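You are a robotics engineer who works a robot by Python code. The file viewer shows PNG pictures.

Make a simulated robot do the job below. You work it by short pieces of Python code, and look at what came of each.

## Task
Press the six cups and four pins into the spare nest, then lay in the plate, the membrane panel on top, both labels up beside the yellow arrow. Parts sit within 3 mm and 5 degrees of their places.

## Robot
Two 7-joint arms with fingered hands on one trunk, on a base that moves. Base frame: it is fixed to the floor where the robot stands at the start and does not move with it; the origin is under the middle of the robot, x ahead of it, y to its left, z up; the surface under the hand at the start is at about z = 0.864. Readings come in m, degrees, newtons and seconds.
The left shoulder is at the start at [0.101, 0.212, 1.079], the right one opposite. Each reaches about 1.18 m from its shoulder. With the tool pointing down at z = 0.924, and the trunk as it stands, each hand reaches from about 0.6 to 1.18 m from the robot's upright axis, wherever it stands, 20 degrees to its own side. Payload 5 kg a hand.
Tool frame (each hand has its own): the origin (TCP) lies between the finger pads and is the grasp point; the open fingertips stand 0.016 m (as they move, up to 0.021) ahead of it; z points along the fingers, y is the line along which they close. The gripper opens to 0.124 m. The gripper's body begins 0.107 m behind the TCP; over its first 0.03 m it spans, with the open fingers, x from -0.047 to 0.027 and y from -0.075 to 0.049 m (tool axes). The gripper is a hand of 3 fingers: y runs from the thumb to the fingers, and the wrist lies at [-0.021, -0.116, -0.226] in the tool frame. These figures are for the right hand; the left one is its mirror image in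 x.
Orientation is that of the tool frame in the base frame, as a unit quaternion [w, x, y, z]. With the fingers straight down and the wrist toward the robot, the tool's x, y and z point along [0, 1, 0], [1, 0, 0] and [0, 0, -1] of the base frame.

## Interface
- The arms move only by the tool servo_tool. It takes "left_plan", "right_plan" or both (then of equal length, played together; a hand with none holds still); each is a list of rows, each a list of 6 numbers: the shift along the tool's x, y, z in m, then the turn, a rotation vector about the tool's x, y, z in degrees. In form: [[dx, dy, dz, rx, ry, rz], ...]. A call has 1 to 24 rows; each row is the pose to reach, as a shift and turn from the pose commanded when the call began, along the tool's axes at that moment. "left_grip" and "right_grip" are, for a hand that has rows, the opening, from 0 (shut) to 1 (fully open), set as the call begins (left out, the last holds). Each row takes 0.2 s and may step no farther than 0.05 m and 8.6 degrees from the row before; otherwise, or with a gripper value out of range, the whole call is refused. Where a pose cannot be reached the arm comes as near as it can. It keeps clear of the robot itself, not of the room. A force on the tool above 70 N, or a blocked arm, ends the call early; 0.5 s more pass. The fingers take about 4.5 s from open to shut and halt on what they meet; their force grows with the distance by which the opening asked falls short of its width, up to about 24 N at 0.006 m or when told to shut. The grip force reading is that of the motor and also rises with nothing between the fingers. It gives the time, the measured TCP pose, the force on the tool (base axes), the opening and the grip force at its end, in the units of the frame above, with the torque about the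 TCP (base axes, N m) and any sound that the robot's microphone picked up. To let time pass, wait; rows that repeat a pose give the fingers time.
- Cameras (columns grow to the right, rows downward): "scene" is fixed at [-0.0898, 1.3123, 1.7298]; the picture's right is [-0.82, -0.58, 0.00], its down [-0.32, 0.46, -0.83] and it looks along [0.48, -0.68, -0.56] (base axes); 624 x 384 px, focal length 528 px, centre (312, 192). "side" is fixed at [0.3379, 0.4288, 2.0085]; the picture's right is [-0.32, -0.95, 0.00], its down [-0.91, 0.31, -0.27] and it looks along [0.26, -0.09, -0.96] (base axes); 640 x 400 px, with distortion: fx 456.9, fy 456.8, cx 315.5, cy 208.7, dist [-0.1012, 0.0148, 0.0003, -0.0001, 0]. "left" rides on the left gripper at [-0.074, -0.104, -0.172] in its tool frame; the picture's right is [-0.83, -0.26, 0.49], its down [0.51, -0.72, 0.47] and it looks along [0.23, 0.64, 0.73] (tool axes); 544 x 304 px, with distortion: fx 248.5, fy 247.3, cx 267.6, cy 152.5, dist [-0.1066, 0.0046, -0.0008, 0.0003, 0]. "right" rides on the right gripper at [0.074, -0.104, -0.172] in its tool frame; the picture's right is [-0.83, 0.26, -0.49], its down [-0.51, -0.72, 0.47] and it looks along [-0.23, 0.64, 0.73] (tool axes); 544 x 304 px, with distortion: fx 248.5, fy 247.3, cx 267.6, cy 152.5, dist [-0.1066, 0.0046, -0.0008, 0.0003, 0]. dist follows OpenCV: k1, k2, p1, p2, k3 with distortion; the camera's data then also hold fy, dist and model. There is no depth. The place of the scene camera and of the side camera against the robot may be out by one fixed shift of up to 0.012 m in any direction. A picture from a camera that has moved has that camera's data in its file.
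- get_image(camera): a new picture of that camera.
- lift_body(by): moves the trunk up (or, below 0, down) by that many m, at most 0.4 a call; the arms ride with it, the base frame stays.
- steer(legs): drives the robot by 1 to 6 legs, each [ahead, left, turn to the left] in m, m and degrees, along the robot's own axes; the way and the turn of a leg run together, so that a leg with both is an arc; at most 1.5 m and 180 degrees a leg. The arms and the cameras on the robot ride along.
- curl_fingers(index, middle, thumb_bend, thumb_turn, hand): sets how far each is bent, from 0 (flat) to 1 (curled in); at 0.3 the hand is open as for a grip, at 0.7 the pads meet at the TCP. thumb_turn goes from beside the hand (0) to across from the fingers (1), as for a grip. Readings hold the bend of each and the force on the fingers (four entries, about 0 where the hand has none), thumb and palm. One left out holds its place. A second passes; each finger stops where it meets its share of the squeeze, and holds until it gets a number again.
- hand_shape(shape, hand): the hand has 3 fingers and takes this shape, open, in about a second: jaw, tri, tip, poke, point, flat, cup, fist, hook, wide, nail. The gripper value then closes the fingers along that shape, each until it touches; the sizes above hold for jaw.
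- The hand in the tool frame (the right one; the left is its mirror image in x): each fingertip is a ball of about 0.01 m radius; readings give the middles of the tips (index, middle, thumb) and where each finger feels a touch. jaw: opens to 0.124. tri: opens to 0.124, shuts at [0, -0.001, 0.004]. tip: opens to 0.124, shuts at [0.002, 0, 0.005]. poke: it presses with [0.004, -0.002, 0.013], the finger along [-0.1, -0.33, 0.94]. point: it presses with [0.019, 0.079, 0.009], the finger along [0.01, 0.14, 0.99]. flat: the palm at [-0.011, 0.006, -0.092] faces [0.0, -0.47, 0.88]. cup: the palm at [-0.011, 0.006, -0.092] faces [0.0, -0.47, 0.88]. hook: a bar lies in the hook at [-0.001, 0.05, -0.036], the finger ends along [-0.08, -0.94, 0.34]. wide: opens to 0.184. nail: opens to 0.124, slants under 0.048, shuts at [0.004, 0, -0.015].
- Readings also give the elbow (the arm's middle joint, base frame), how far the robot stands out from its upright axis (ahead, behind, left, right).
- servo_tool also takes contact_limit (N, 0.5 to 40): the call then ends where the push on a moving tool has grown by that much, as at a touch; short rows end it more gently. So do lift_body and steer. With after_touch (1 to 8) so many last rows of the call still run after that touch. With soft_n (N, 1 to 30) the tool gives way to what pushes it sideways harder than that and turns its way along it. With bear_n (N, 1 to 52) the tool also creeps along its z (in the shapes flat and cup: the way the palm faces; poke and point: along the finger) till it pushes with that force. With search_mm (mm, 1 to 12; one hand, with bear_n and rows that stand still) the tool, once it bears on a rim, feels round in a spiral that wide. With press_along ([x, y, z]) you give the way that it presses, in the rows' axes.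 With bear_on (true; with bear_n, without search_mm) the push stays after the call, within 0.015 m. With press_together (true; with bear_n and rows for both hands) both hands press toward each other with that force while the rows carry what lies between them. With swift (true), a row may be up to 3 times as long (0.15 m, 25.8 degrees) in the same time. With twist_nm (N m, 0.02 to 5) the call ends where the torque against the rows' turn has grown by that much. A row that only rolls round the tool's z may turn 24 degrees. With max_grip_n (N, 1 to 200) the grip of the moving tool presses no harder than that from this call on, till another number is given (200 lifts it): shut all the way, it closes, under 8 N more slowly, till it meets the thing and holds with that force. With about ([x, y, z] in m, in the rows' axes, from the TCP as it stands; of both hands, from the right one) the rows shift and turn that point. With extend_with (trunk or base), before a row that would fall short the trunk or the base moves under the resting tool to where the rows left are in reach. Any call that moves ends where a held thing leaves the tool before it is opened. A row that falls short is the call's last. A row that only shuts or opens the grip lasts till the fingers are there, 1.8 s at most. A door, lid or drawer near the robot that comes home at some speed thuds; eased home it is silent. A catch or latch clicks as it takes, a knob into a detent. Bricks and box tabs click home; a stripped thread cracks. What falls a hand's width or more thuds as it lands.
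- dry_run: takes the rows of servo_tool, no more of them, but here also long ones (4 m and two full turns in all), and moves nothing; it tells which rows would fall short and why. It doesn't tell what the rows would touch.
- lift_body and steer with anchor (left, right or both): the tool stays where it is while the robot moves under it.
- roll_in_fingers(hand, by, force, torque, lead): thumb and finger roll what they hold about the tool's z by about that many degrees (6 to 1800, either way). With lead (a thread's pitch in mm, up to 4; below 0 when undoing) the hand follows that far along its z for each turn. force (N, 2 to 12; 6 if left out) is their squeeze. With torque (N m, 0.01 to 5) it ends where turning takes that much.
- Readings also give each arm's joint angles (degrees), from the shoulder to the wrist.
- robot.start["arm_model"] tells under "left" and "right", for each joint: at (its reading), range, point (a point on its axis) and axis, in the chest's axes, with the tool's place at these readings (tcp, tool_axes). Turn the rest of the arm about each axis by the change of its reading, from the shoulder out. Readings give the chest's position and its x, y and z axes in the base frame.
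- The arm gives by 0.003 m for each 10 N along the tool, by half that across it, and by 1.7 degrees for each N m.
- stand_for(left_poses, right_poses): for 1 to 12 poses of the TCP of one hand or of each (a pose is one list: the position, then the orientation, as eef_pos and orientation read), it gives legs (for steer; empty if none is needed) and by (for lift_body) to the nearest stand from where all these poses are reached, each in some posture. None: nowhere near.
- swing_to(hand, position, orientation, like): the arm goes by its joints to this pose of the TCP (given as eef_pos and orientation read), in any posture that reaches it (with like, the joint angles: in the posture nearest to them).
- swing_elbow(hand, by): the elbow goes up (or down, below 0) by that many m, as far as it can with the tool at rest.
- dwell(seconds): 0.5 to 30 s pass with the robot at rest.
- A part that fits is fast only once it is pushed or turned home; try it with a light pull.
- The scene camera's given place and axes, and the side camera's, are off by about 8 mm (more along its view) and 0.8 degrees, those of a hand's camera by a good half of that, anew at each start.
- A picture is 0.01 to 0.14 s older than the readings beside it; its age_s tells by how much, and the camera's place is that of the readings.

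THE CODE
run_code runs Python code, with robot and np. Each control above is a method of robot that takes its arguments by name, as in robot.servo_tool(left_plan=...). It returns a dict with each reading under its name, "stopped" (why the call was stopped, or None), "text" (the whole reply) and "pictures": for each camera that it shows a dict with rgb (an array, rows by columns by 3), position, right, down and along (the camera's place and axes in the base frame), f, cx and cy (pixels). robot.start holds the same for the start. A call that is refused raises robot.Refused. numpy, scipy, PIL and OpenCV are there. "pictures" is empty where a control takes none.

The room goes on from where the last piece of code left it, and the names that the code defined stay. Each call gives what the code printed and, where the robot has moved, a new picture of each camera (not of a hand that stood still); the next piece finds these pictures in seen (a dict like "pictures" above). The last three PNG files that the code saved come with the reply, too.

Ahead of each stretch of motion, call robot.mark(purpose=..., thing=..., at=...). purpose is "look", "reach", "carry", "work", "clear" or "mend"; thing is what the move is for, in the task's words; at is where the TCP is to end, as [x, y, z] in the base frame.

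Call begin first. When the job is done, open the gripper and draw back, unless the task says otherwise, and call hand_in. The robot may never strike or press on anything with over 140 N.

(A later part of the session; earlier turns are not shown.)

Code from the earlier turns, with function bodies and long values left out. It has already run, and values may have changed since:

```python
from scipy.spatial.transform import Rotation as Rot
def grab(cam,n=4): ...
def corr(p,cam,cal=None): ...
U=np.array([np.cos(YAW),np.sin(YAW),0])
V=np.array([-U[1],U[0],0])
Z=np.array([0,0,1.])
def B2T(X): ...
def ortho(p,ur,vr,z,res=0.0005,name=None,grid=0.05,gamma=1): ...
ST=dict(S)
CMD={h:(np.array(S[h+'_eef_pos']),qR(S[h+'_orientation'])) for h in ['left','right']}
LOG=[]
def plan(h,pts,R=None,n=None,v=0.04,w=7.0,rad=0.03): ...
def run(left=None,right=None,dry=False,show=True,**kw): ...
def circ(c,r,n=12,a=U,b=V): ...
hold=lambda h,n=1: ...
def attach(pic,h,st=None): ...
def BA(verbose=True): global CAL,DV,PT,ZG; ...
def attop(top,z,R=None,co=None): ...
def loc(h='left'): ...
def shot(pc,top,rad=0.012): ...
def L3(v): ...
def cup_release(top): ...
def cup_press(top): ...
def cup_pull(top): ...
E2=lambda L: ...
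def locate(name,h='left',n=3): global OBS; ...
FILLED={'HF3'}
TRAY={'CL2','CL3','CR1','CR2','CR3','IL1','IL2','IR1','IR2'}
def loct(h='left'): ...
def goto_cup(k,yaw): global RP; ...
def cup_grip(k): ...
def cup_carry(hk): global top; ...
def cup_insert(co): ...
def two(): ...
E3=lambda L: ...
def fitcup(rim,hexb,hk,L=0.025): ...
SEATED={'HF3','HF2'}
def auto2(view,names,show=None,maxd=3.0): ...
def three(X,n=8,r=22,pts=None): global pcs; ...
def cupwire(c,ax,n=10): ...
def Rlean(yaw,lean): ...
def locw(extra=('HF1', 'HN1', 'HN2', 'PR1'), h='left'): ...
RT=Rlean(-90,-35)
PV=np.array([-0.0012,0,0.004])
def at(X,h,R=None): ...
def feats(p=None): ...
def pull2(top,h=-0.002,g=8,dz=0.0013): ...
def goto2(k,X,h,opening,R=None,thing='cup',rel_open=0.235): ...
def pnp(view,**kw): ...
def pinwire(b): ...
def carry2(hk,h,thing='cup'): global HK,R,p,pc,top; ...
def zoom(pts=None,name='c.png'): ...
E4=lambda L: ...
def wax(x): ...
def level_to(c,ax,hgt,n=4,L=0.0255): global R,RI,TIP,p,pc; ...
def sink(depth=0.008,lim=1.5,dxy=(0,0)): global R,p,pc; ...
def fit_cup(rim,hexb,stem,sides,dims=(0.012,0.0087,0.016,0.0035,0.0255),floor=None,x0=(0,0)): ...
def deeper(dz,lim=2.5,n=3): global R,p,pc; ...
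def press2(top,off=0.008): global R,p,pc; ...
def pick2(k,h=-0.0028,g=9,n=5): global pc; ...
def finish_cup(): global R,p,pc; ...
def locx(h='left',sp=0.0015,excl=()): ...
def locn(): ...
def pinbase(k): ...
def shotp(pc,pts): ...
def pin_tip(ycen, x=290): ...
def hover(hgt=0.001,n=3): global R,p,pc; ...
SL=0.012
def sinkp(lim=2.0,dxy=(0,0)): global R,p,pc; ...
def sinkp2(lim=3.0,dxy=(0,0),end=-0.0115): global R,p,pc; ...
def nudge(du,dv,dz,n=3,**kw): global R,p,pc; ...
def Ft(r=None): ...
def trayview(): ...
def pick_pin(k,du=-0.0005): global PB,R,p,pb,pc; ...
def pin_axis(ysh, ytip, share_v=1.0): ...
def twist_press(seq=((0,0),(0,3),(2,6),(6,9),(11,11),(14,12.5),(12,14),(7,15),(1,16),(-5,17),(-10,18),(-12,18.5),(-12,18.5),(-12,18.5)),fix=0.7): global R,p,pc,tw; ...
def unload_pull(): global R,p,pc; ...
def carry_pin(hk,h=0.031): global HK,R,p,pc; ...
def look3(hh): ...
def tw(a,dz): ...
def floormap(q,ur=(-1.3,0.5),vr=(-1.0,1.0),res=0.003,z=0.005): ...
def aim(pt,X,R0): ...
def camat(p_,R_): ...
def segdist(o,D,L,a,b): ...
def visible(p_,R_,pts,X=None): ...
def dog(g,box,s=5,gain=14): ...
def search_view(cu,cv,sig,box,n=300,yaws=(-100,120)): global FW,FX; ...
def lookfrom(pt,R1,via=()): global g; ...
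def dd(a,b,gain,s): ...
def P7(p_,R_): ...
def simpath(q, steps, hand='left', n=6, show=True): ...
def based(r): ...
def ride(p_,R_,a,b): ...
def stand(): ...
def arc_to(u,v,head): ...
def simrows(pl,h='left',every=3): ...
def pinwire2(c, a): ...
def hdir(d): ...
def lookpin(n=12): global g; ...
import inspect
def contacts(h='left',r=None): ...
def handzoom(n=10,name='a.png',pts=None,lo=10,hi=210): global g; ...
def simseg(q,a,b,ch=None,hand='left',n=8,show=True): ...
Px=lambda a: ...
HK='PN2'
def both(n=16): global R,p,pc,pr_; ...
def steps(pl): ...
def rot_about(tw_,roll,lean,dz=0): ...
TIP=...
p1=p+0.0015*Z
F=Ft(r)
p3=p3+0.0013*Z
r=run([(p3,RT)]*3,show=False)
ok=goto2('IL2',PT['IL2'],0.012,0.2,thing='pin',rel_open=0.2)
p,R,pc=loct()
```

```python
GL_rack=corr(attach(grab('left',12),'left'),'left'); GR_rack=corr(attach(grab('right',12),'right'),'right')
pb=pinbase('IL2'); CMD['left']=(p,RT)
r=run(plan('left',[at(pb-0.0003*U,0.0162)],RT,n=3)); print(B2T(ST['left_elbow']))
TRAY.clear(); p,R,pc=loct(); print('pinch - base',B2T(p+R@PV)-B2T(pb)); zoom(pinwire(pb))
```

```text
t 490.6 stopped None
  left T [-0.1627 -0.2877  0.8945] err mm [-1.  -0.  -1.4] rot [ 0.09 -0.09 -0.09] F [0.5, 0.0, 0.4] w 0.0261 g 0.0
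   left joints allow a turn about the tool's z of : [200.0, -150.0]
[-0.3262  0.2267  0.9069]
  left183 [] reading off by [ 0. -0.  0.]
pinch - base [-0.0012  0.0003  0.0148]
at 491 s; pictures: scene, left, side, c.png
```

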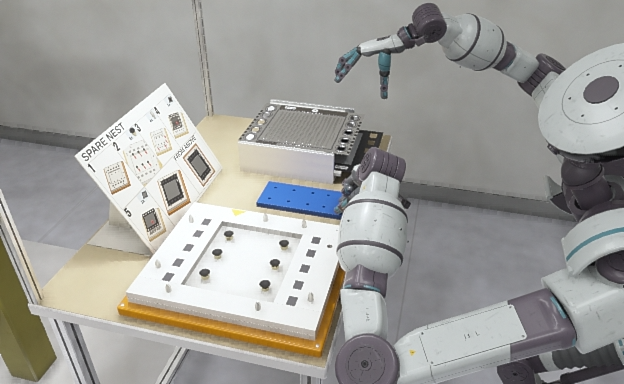

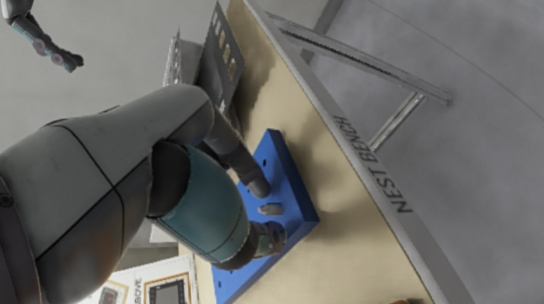

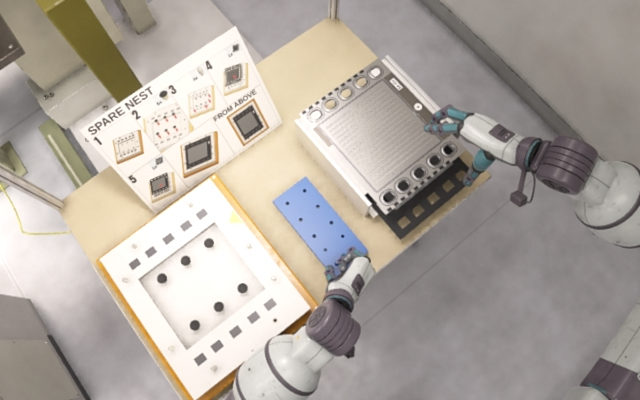

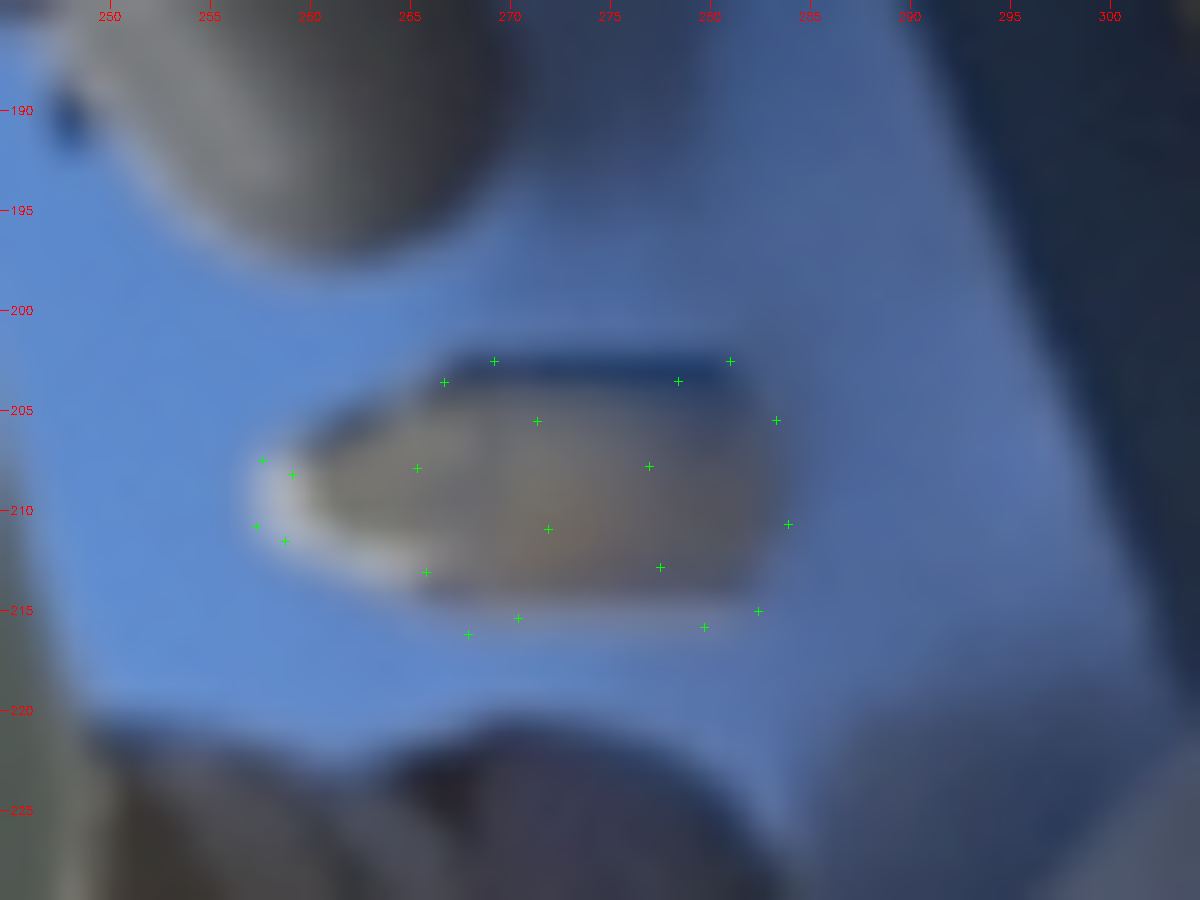

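```python
CMD['left']=(p,RT)
r=run([(p+0.0008*U+0.0007*Z,RT)]*2,left_grip=0,max_grip_n=10); print(ST['left_fingertips'],ST['left_finger forces'],Ft(r))
p,R,pc=loct(); print('pinch - base',B2T(p+R@PV)-B2T(pb)); zoom(pinwire(pb)); PB=R.T@(pb-(p+CMD['left'][0])/2)
```

```text
t 491.5 stopped None
  left T [-0.162  -0.2861  0.8962] err mm [-0.7  1.5  1. ] rot [ 0.09 -0.09 -0.09] F [-1.2, -0.8, -0.2] w 0.0056 g 2.7
   left_touch : [[-0.0014, 0.0049, 0.0069], None, [-0.0014, -0.0068, 0.0058]]
   left joints allow a turn about the tool's z of : [200.0, -150.0]
[[-0.0031, 0.0136, 0.0066], [0.0134, -0.0033, -0.056], [-0.0001, -0.0169, 0.0039]] [1.4, 0.0, 0.1, 0.0, 0.8, 0.1] [-1.4 -0.3 -0.2]
  left184 [] reading off by [ 0. -0.  0.]
pinch - base [-0.0005  0.002   0.0165]
at 491 s; pictures: scene, left, side, c.png
```

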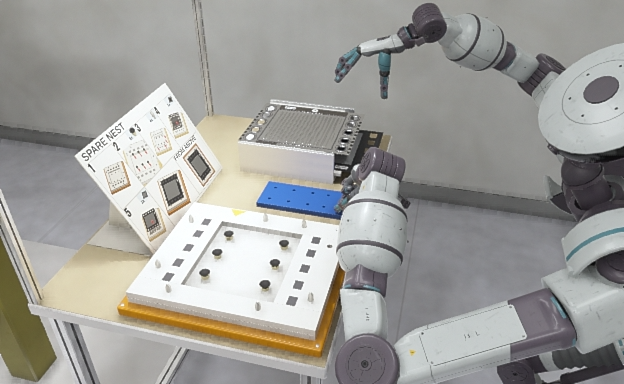

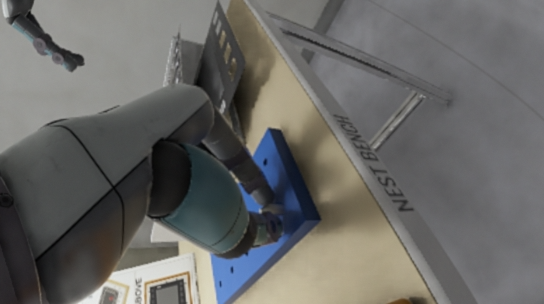

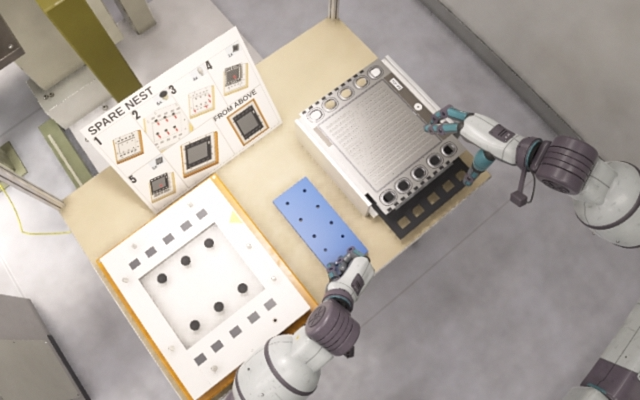

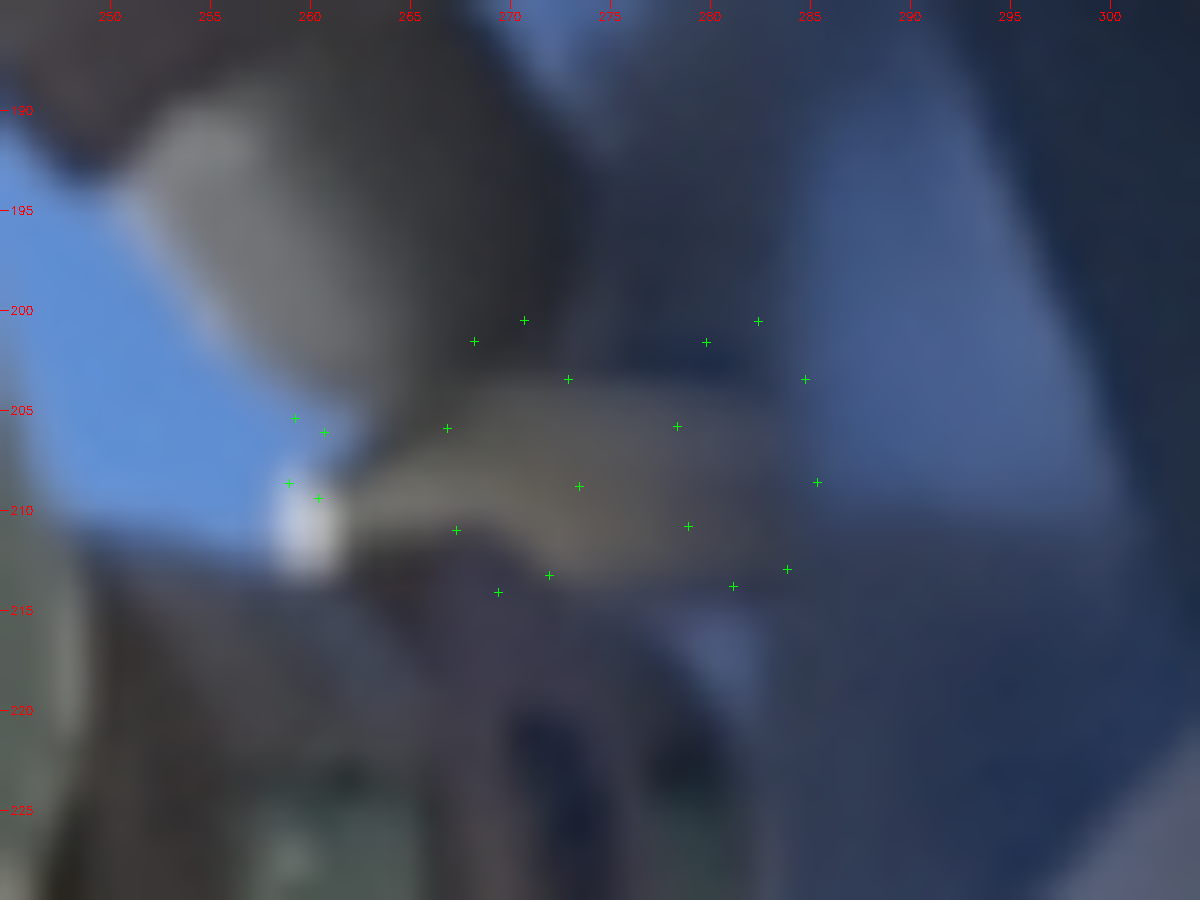

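```python
r=run(hold('left',4),left_grip=0,max_grip_n=10); print(ST['left_fingertips'],ST['left_finger forces'],Ft(r))
p,R,pc=loct(); zoom(pinwire(pb),'b.png'); PB=R.T@(pb-CMD['left'][0])
if ST['left_finger forces'][0]>6 and abs(r['left_touch'][0][1]-r['left_touch'][2][1])>0.0095:
    ok=carry_pin('PN1',0.030); print(ok,ST['left_fingertips']); b=p+R@PB; zoom(pinwire(b)+circ(b-SL*Z,0.003,6))
```

```text
t 492.8 stopped None
  left T [-0.1619 -0.2862  0.8961] err mm [-0.6  1.4  0.9] rot [ 0.09 -0.09 -0.09] F [-0.2, 0.1, 0.1] w 0.0063 g 9.7
   left_mean force : [0.25, -0.69, 0.11]
   left_touch : [[-0.0034, 0.0052, 0.0054], None, [-0.0013, -0.0059, 0.0054]]
   right_mean force : [0.18, -0.25, -0.02]
   left joints allow a turn about the tool's z of : [200.0, -150.0]
[[-0.0029, 0.0115, 0.0046], [0.0119, -0.0036, -0.0699], [0.0004, -0.0132, 0.0029]] [8.8, 0.0, 0.0, 0.0, 7.7, 0.1] [-0.  -0.7  0.1]
  left185 [] reading off by [ 0. -0.  0.]
every row is in reach
left fingertips at the last pose, as now bent (base frame): [[0.407, 0.494, 0.944], [0.373, 0.498, 1.014], [0.399, 0.519, 0.948]]
[array([-0.1619, -0.2877,  0.9038]), array([-0.1619, -0.2877,  0.9228]), array([-0.1621, -0.2853,  0.952 ]), array([-0.164 , -0.261 ,  0.9736])]
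t 495.4 stopped None
  left T [-0.1758 -0.0853  0.9517] err mm [1.6 1.1 2.8] rot [-0.02 -0.11 -0.12] F [0.6, -0.8, -0.1] w 0.0064 g 10.5
   left_touch : [[-0.0034, 0.0051, 0.0067], None, [-0.0026, -0.0062, 0.0041]]
   left joints allow a turn about the tool's z of : [190.0, -170.0]
[8.5, 0.0, 0.0, 0.1, 8.5, 0.0]
left186 1 pts; shift mm [-0.35  0.25 -0.57] turn [ 0.  0. -0.] cost 0.1
   [('PN1', array([-0., -0.]))]
True [[-0.0029, 0.0115, 0.0046], [0.0126, -0.0036, -0.0695], [0.0004, -0.0132, 0.0029]]
at 495 s; pictures: scene, left, side, b.png, c.png
```

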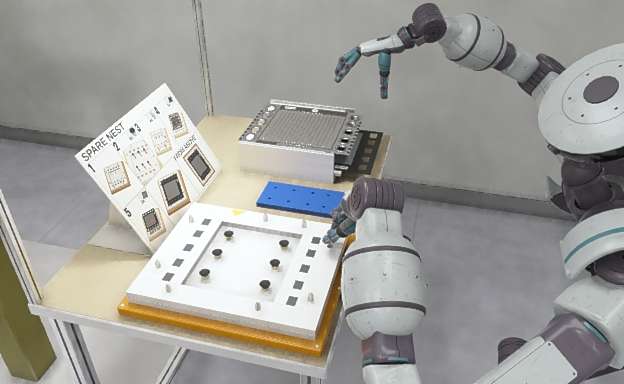

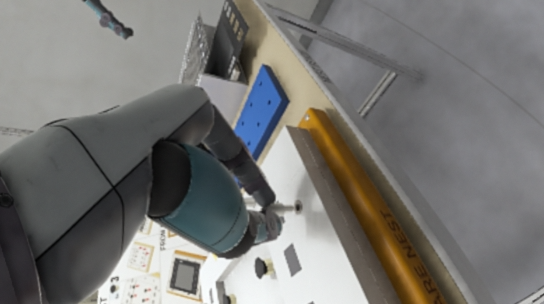

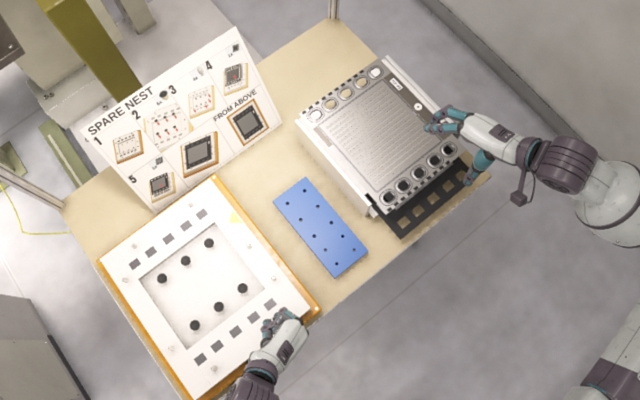

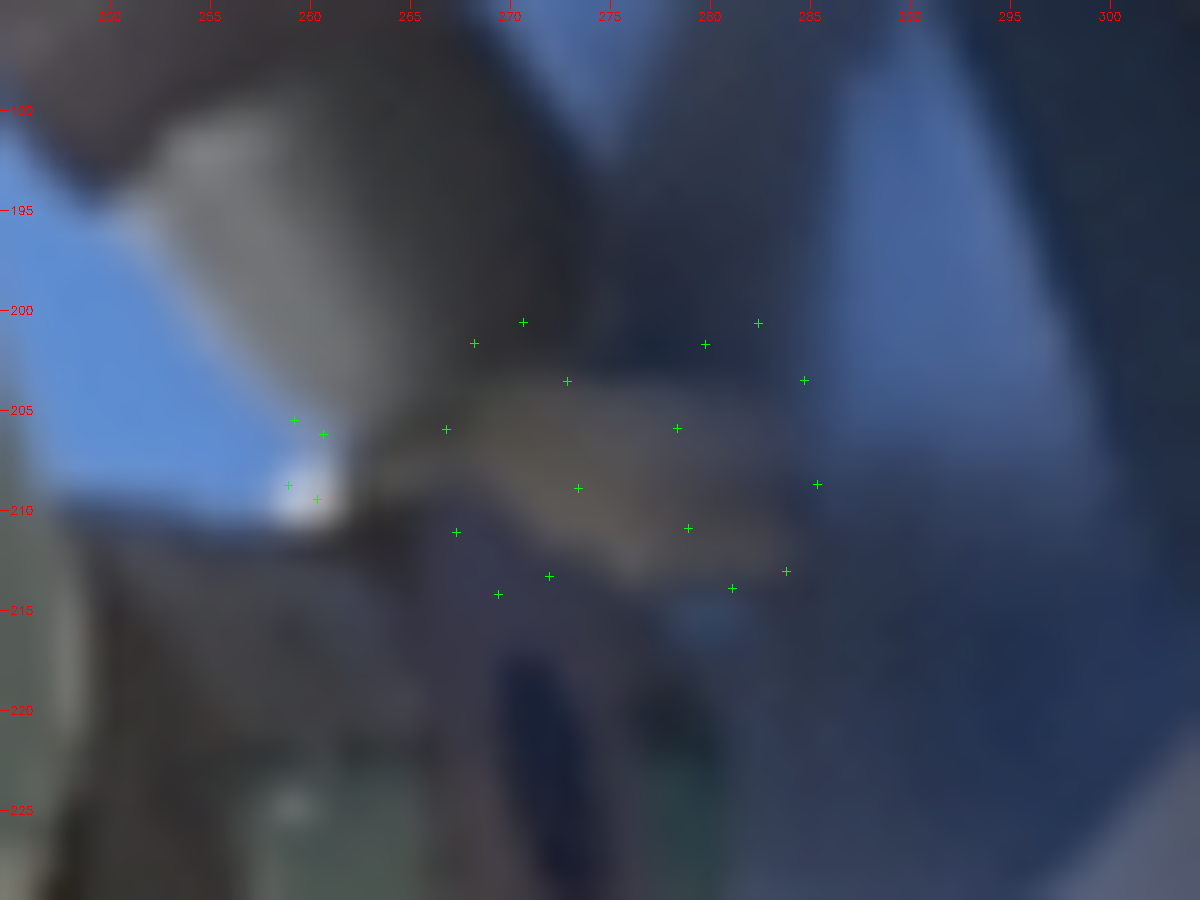

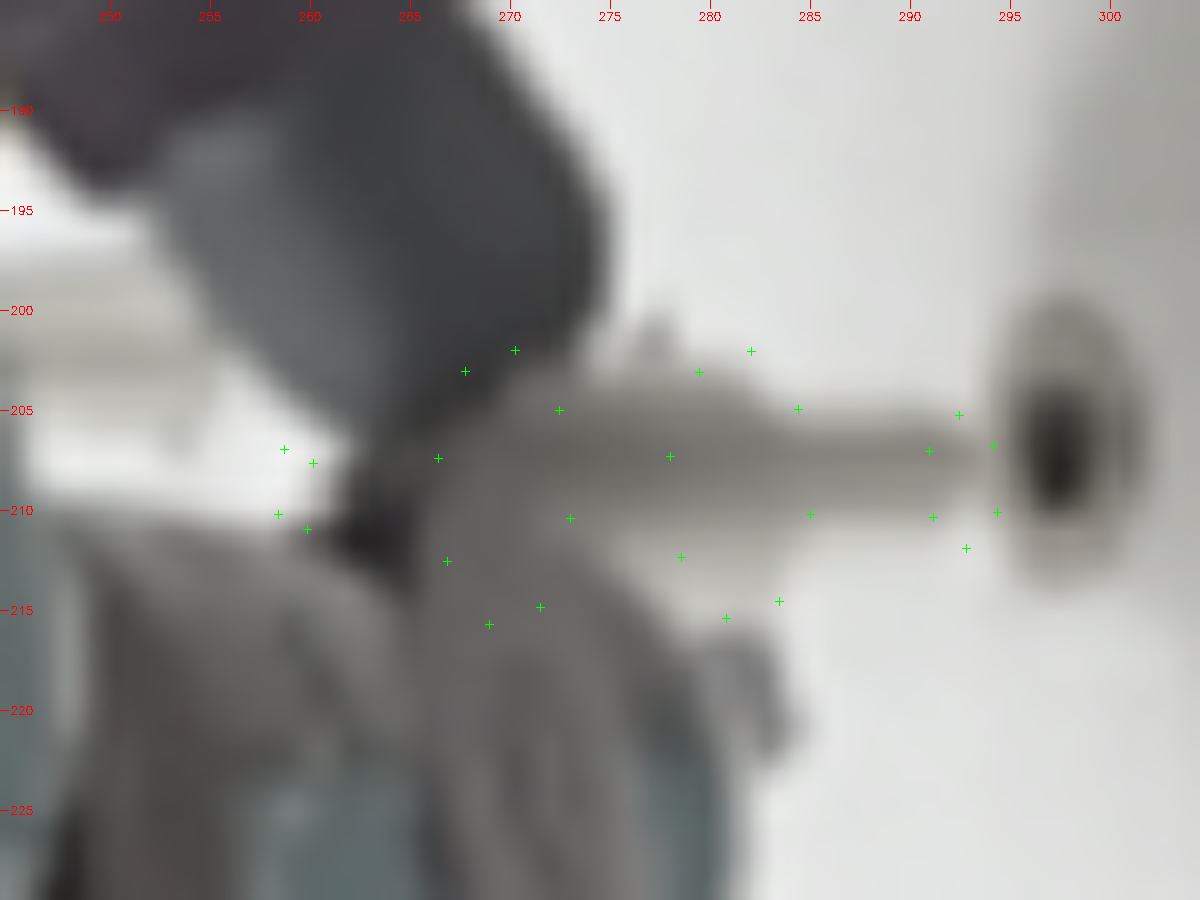

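```python
sh,ax=pin_axis(208.9,208.3,0.85)
level_to(sh,ax,0.0015,n=2,L=0.012+SL); look3(0.0135)
```

```text
shift 0.020266425364091588 tilt [-0.1296 -0.7345] tip-hole [0.002  0.0002 0.0047] [[269.6312 208.9   ]
 [292.5778 208.3008]]
t 496.0 stopped None
  left T [-0.179  -0.0856  0.9482] err mm [-0.7 -0.4  0.2] rot [-0.11  0.1  -0.01] F [-0.1, -0.5, -0.7] w 0.0075 g 9.8
   left_touch : [[-0.0027, 0.0048, 0.0057], None, [-0.0033, -0.0061, 0.0057]]
   left joints allow a turn about the tool's z of : [190.0, -170.0]
   []
tip - hole [-0.0009 -0.0001  0.0017]
left 256 187 14
side 263 308 28
scene 318 229 28
at 496 s; pictures: scene, left, side, b.png, c.png
```

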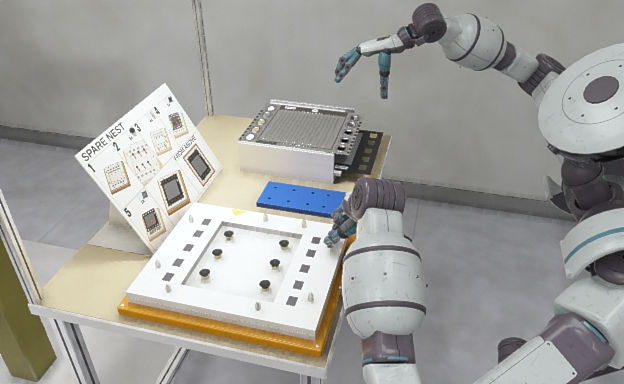

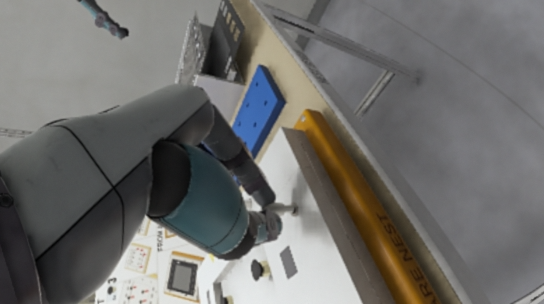

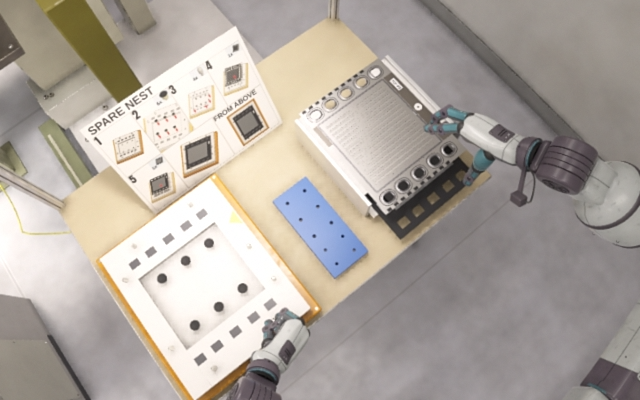

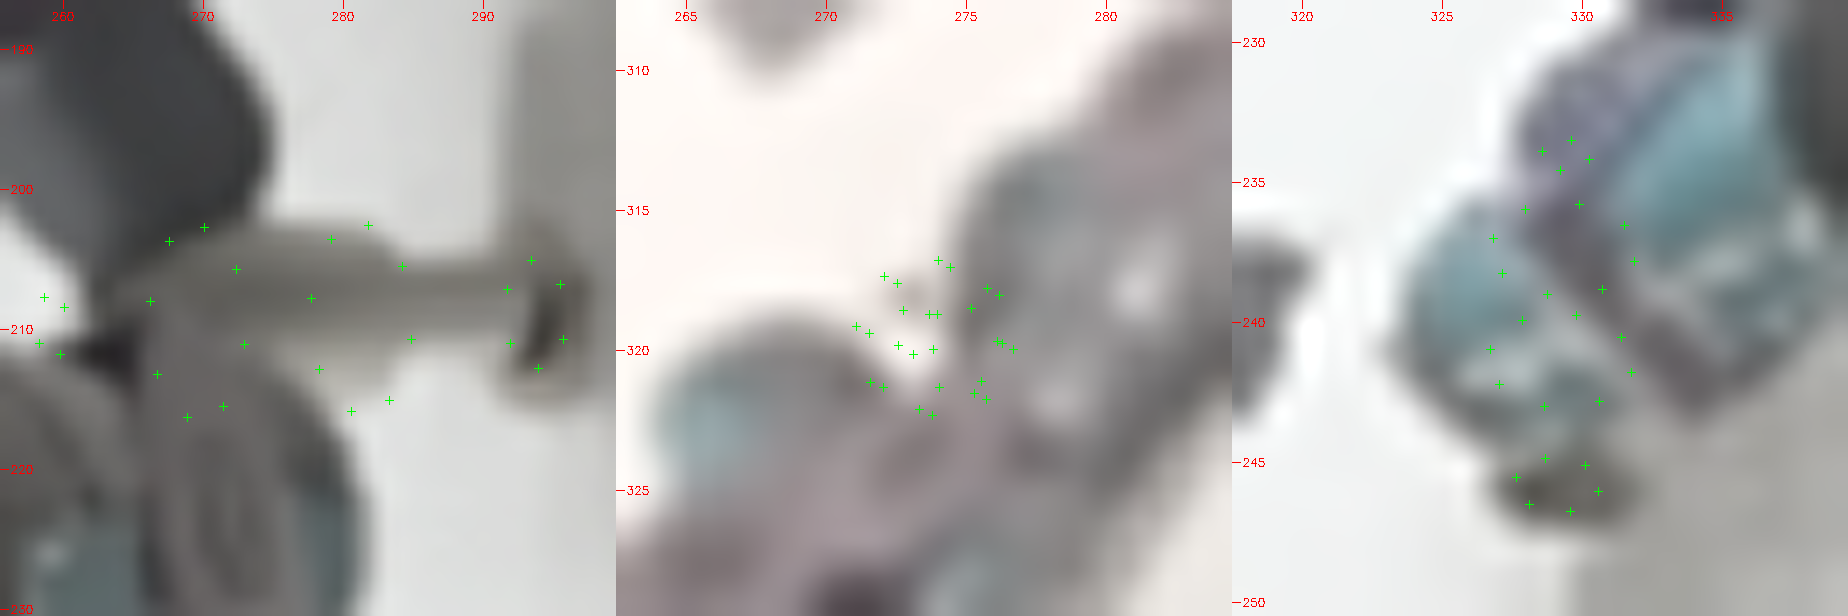

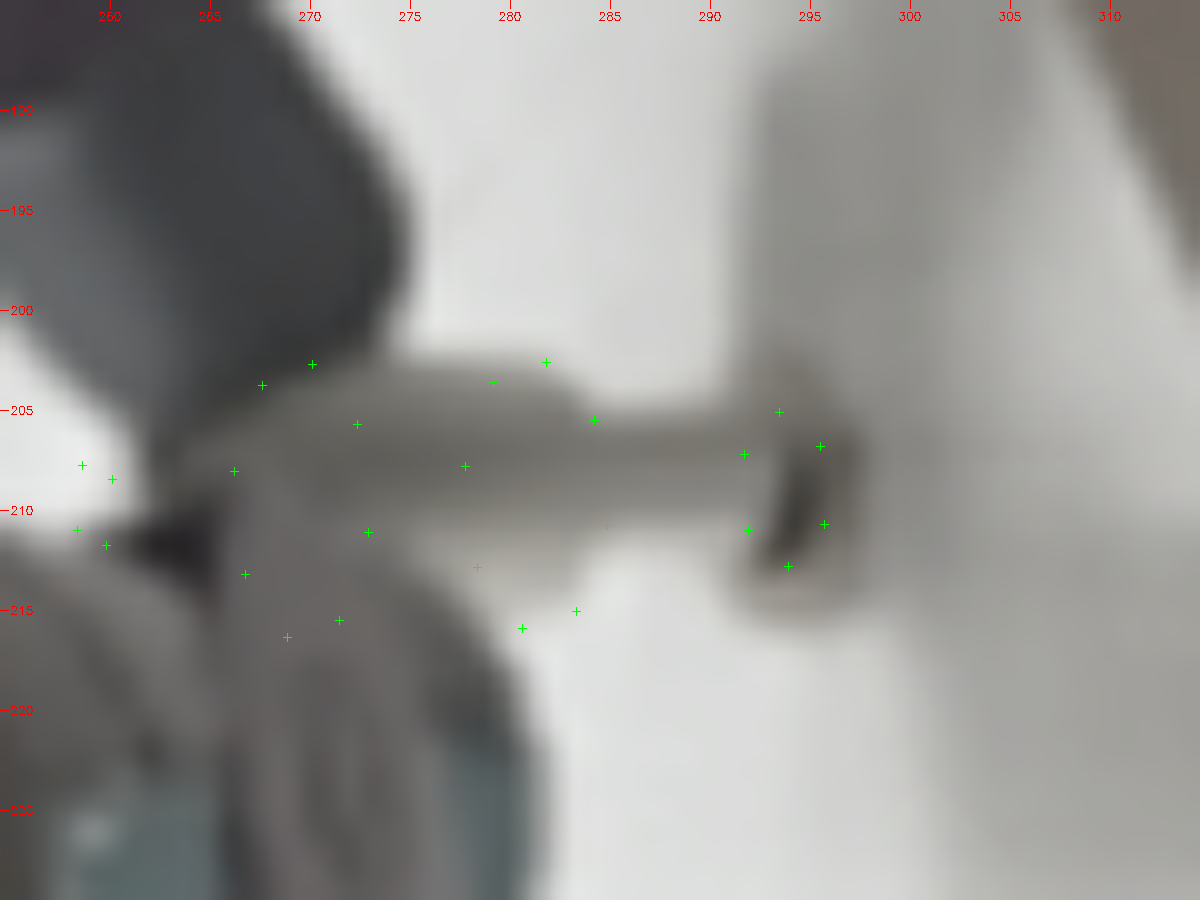

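```python
d=sinkp(2.0); print(d,Ft())
```

```text
t 497.7 stopped stopped in row 6 (left hand): the force on the tool changed by as much as was asked; the commanded pose now lies on the row's line, as far along as the tool got
  left T [-0.1783 -0.0859  0.9417] err mm [-0.1 -0.4  6.2] rot [-0.08  0.1  -0.12] F [1.0, -0.7, -1.0] w 0.008 g 9.9
   left_touch : [[-0.0022, 0.0049, 0.0063], None, [-0.0034, -0.0061, 0.0056]]
   left joints allow a turn about the tool's z of : [200.0, -170.0]
   stopped in row 6 (left hand) : the force on the tool changed by as much as was asked; the commanded pose now lies on the row's line, as far along as the tool got
   []
tip - hole [-0.0003 -0.0004 -0.0048] [8.5, 0.1, 0.1, 0.0, 8.2, 0.0]
-0.004764962901810166 [ 0.7 -1.  -1. ]
at 498 s; pictures: scene, left, side, c.png
```

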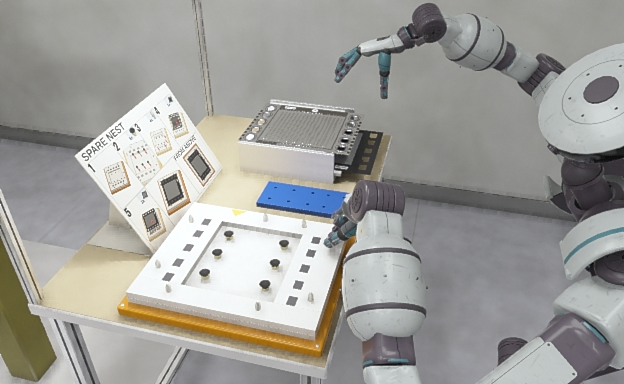

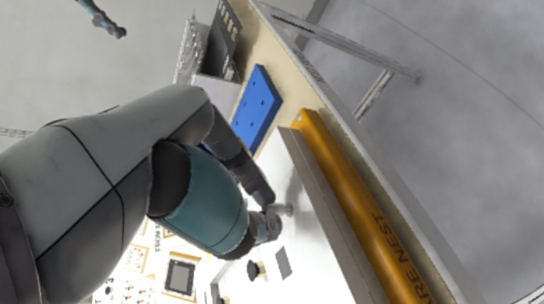

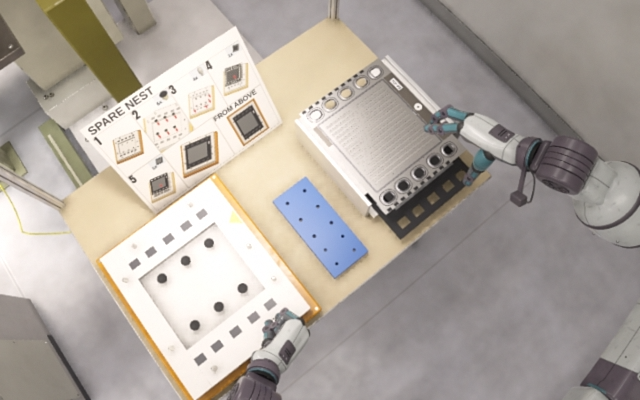

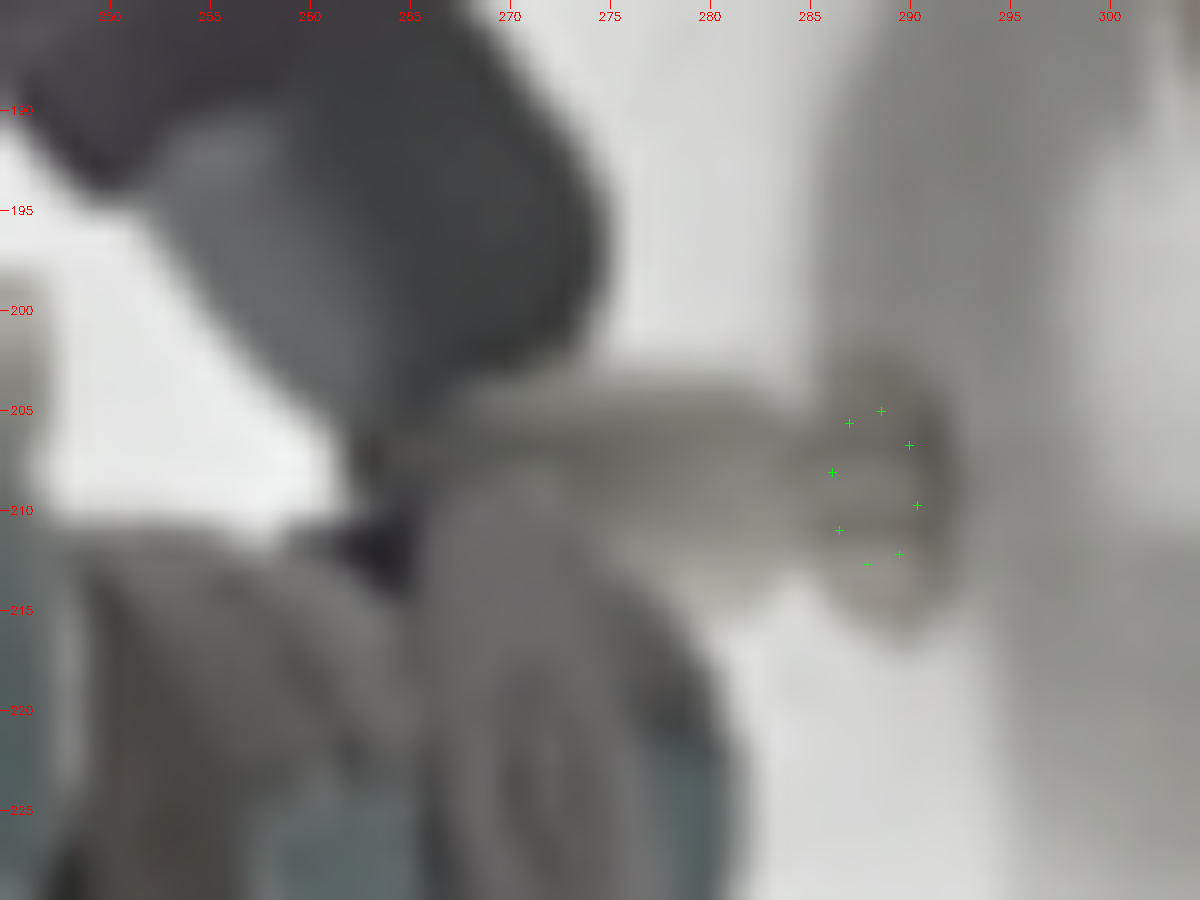

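```python
seq=((0,0),(0,3),(2,6),(6,9),(11,11),(14,12.5),(12,14),(7,15),(1,16),(-5,17),(-10,18),(-12,18.5),(-12,18.5))
t=p+R@TIP; e=(PT[HK]-t)*[1,1,0]*0.5; p0=p+e; R0=CMD['left'][1]; axp=t+e+0.0005*U
def tw(a,dz):
    Q=Rot.from_rotvec([0,0,np.radians(a)]).as_matrix(); return (axp+Q@(p0-axp)-dz*Z+0.001*U*dz/0.0185,Q@R0)
pl=[tw(a,z*0.001) for a,z in seq]
if 'short' not in run(pl,dry=True)['text']:
    robot.mark(purpose='work',thing='pin',at=L3(p0-0.007*Z))
    r=run(pl,left_grip=0,max_grip_n=20); print(Ft(r),ST['left_fingertips'],ST['left_finger forces'],r.get('heard'))
    p,R,pc=locn(); print('pinch - hole',B2T(p+R@PV)-B2T(PT[HK])); zoom(pinwire(PT[HK]))
```

```text
every row is in reach
left fingertips at the last pose, as now bent (base frame): [[0.405, 0.493, 0.919], [0.372, 0.503, 0.99], [0.402, 0.519, 0.922]]
t 500.3 stopped None
  left T [-0.1762 -0.0868  0.935 ] err mm [ 1.4 -1.1 11.8] rot [-0.41 -1.28  0.21] F [7.6, -0.2, 22.8] w 0.0063 g 19.9
   left_touch : [[-0.0082, 0.0097, 0.012], None, [-0.0044, -0.0059, 0.0049]]
   left joints allow a turn about the tool's z of : [190.0, -180.0]
   heard : snap
[ 7.1 -2.8 22.8] [[-0.0059, 0.0113, 0.0051], [0.0125, -0.0031, -0.0704], [-0.0009, -0.0129, 0.0029]] [41.5, 0.0, 0.0, 0.0, 16.5, 0.1] snap
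   []
pinch - hole [ 0.0016 -0.0013  0.0161]
at 500 s; pictures: scene, left, side, c.png
```

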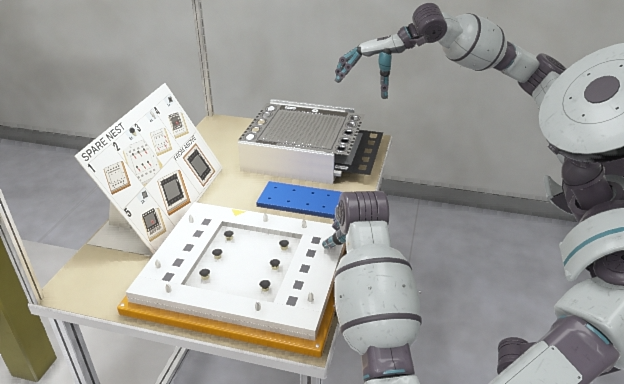

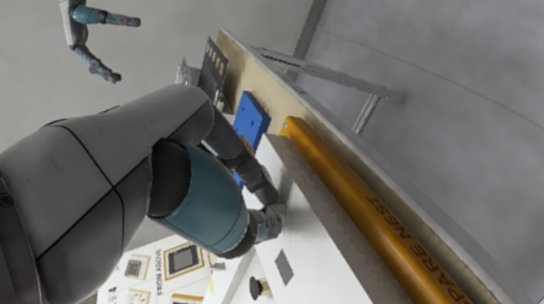

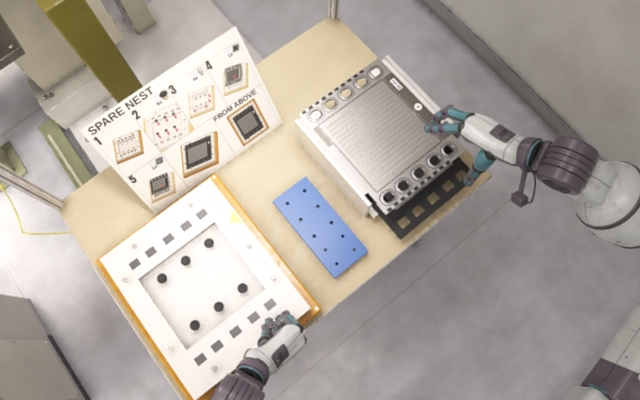

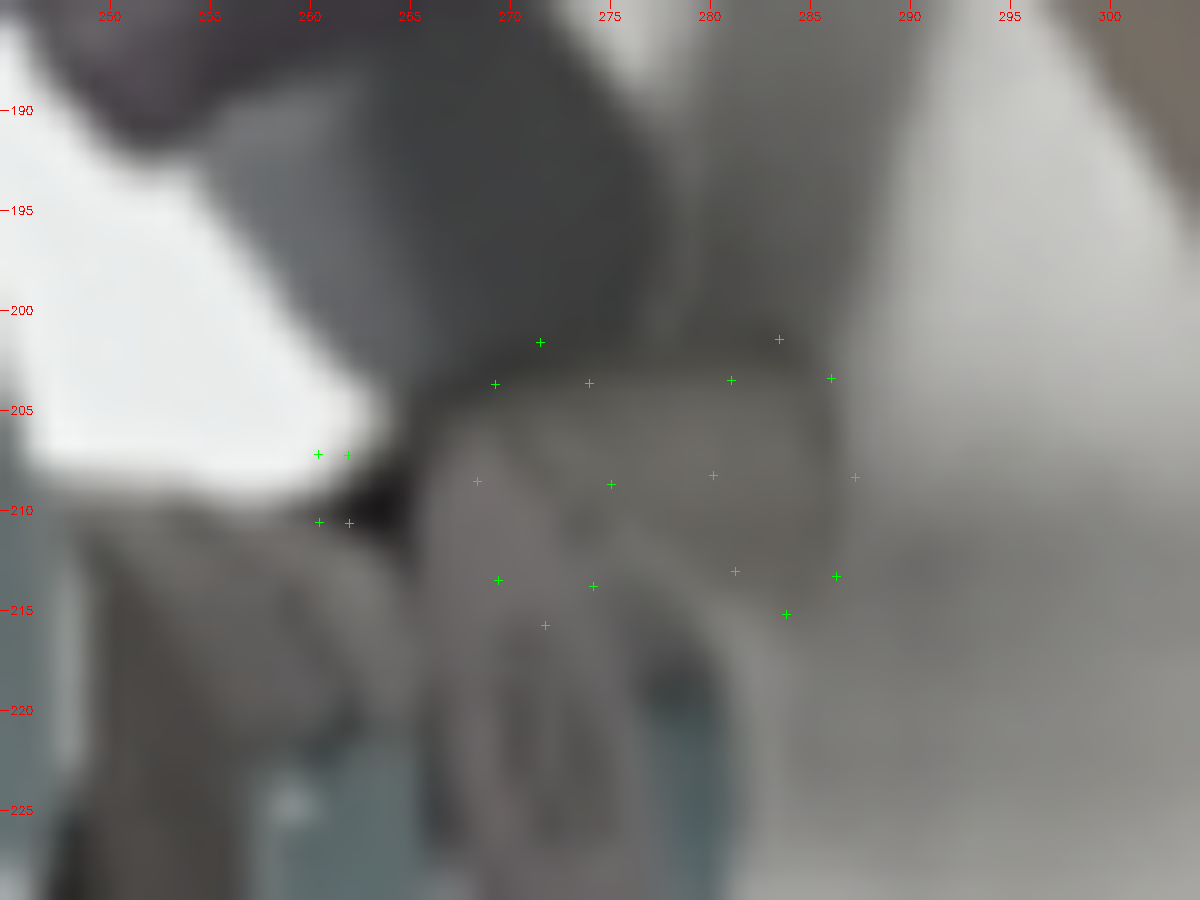

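```python
ok=unload_pull(); print(ok)
```

```text
overtravel 0.011800000000000144
unloaded [-2.3 -1.2 -5.5] None
   []
pinch - hole [ 0.0001 -0.0012  0.0158]
True
at 501 s; pictures: scene, side, c.png
```

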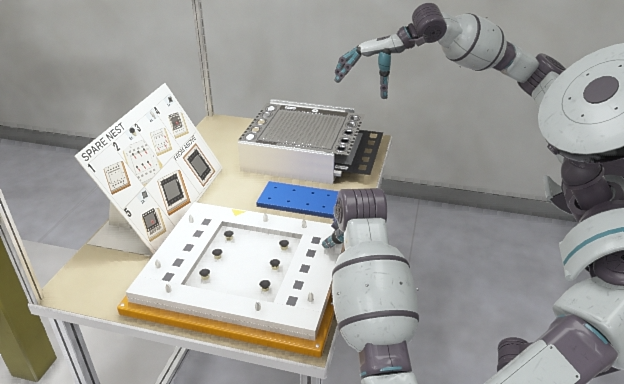

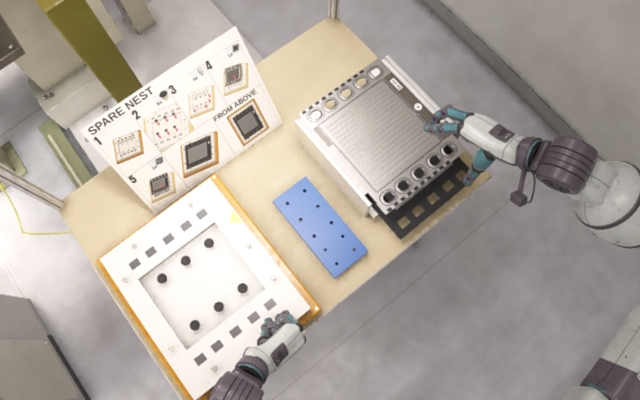

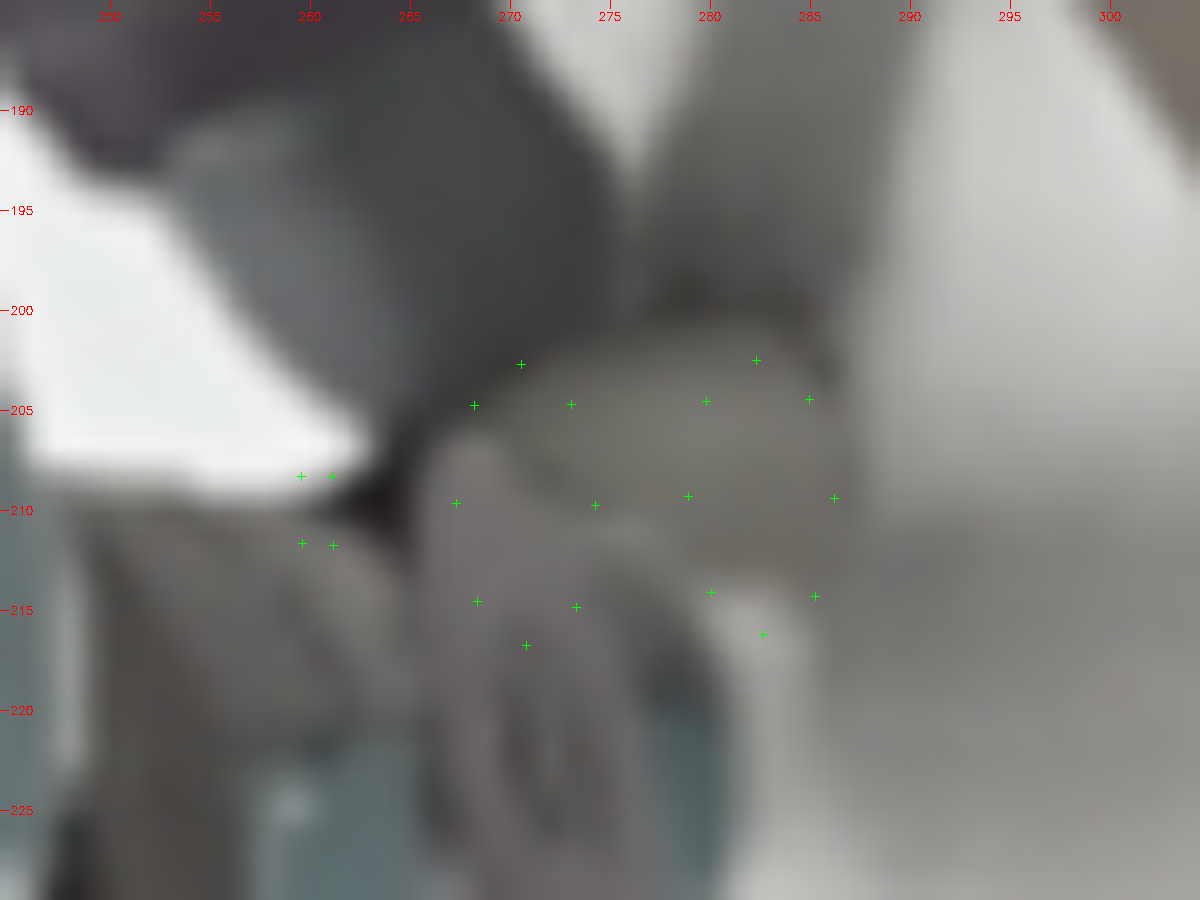

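```python
SEATED.add('PN1'); R1=CMD['left'][1]
robot.mark(purpose='clear',thing='pin',at=L3(p+0.03*Z))
r=run([(p-0.0005*Z,R1)]*3,left_grip=0.3); print(r.get('heard'),ST['left_finger forces'])
p,R,pc=locn(); zoom(pinwire(PT[HK]))
GS=corr(grab('side',24),'side'); GC=corr(grab('scene',24),'scene'); GR=corr(attach(grab('right',24),'right'),'right')
ortho(GS,(-0.26,0.26),(-0.80,-0.36),0.955,0.0005,'a.png'); ortho(GR,(-0.26,0.26),(-0.80,-0.36),0.955,0.0005,'b.png')
```

```text
t 502.4 stopped None
  left T [-0.1774 -0.0866  0.9351] err mm [0.1 0.1 0.9] rot [ 0.27 -0.03  0.1 ] F [0.3, -0.1, -0.5] w 0.0221 g 0.1
   left_mean force : [0.04, -0.23, -0.44]
   right_mean force : [0.16, 0.19, 0.16]
   left joints allow a turn about the tool's z of : [190.0, -180.0]
None [0.1, 0.0, 0.0, 0.0, 0.1, 0.0]
   []
at 503 s; pictures: scene, left, side, c.png, a.png, b.png
```

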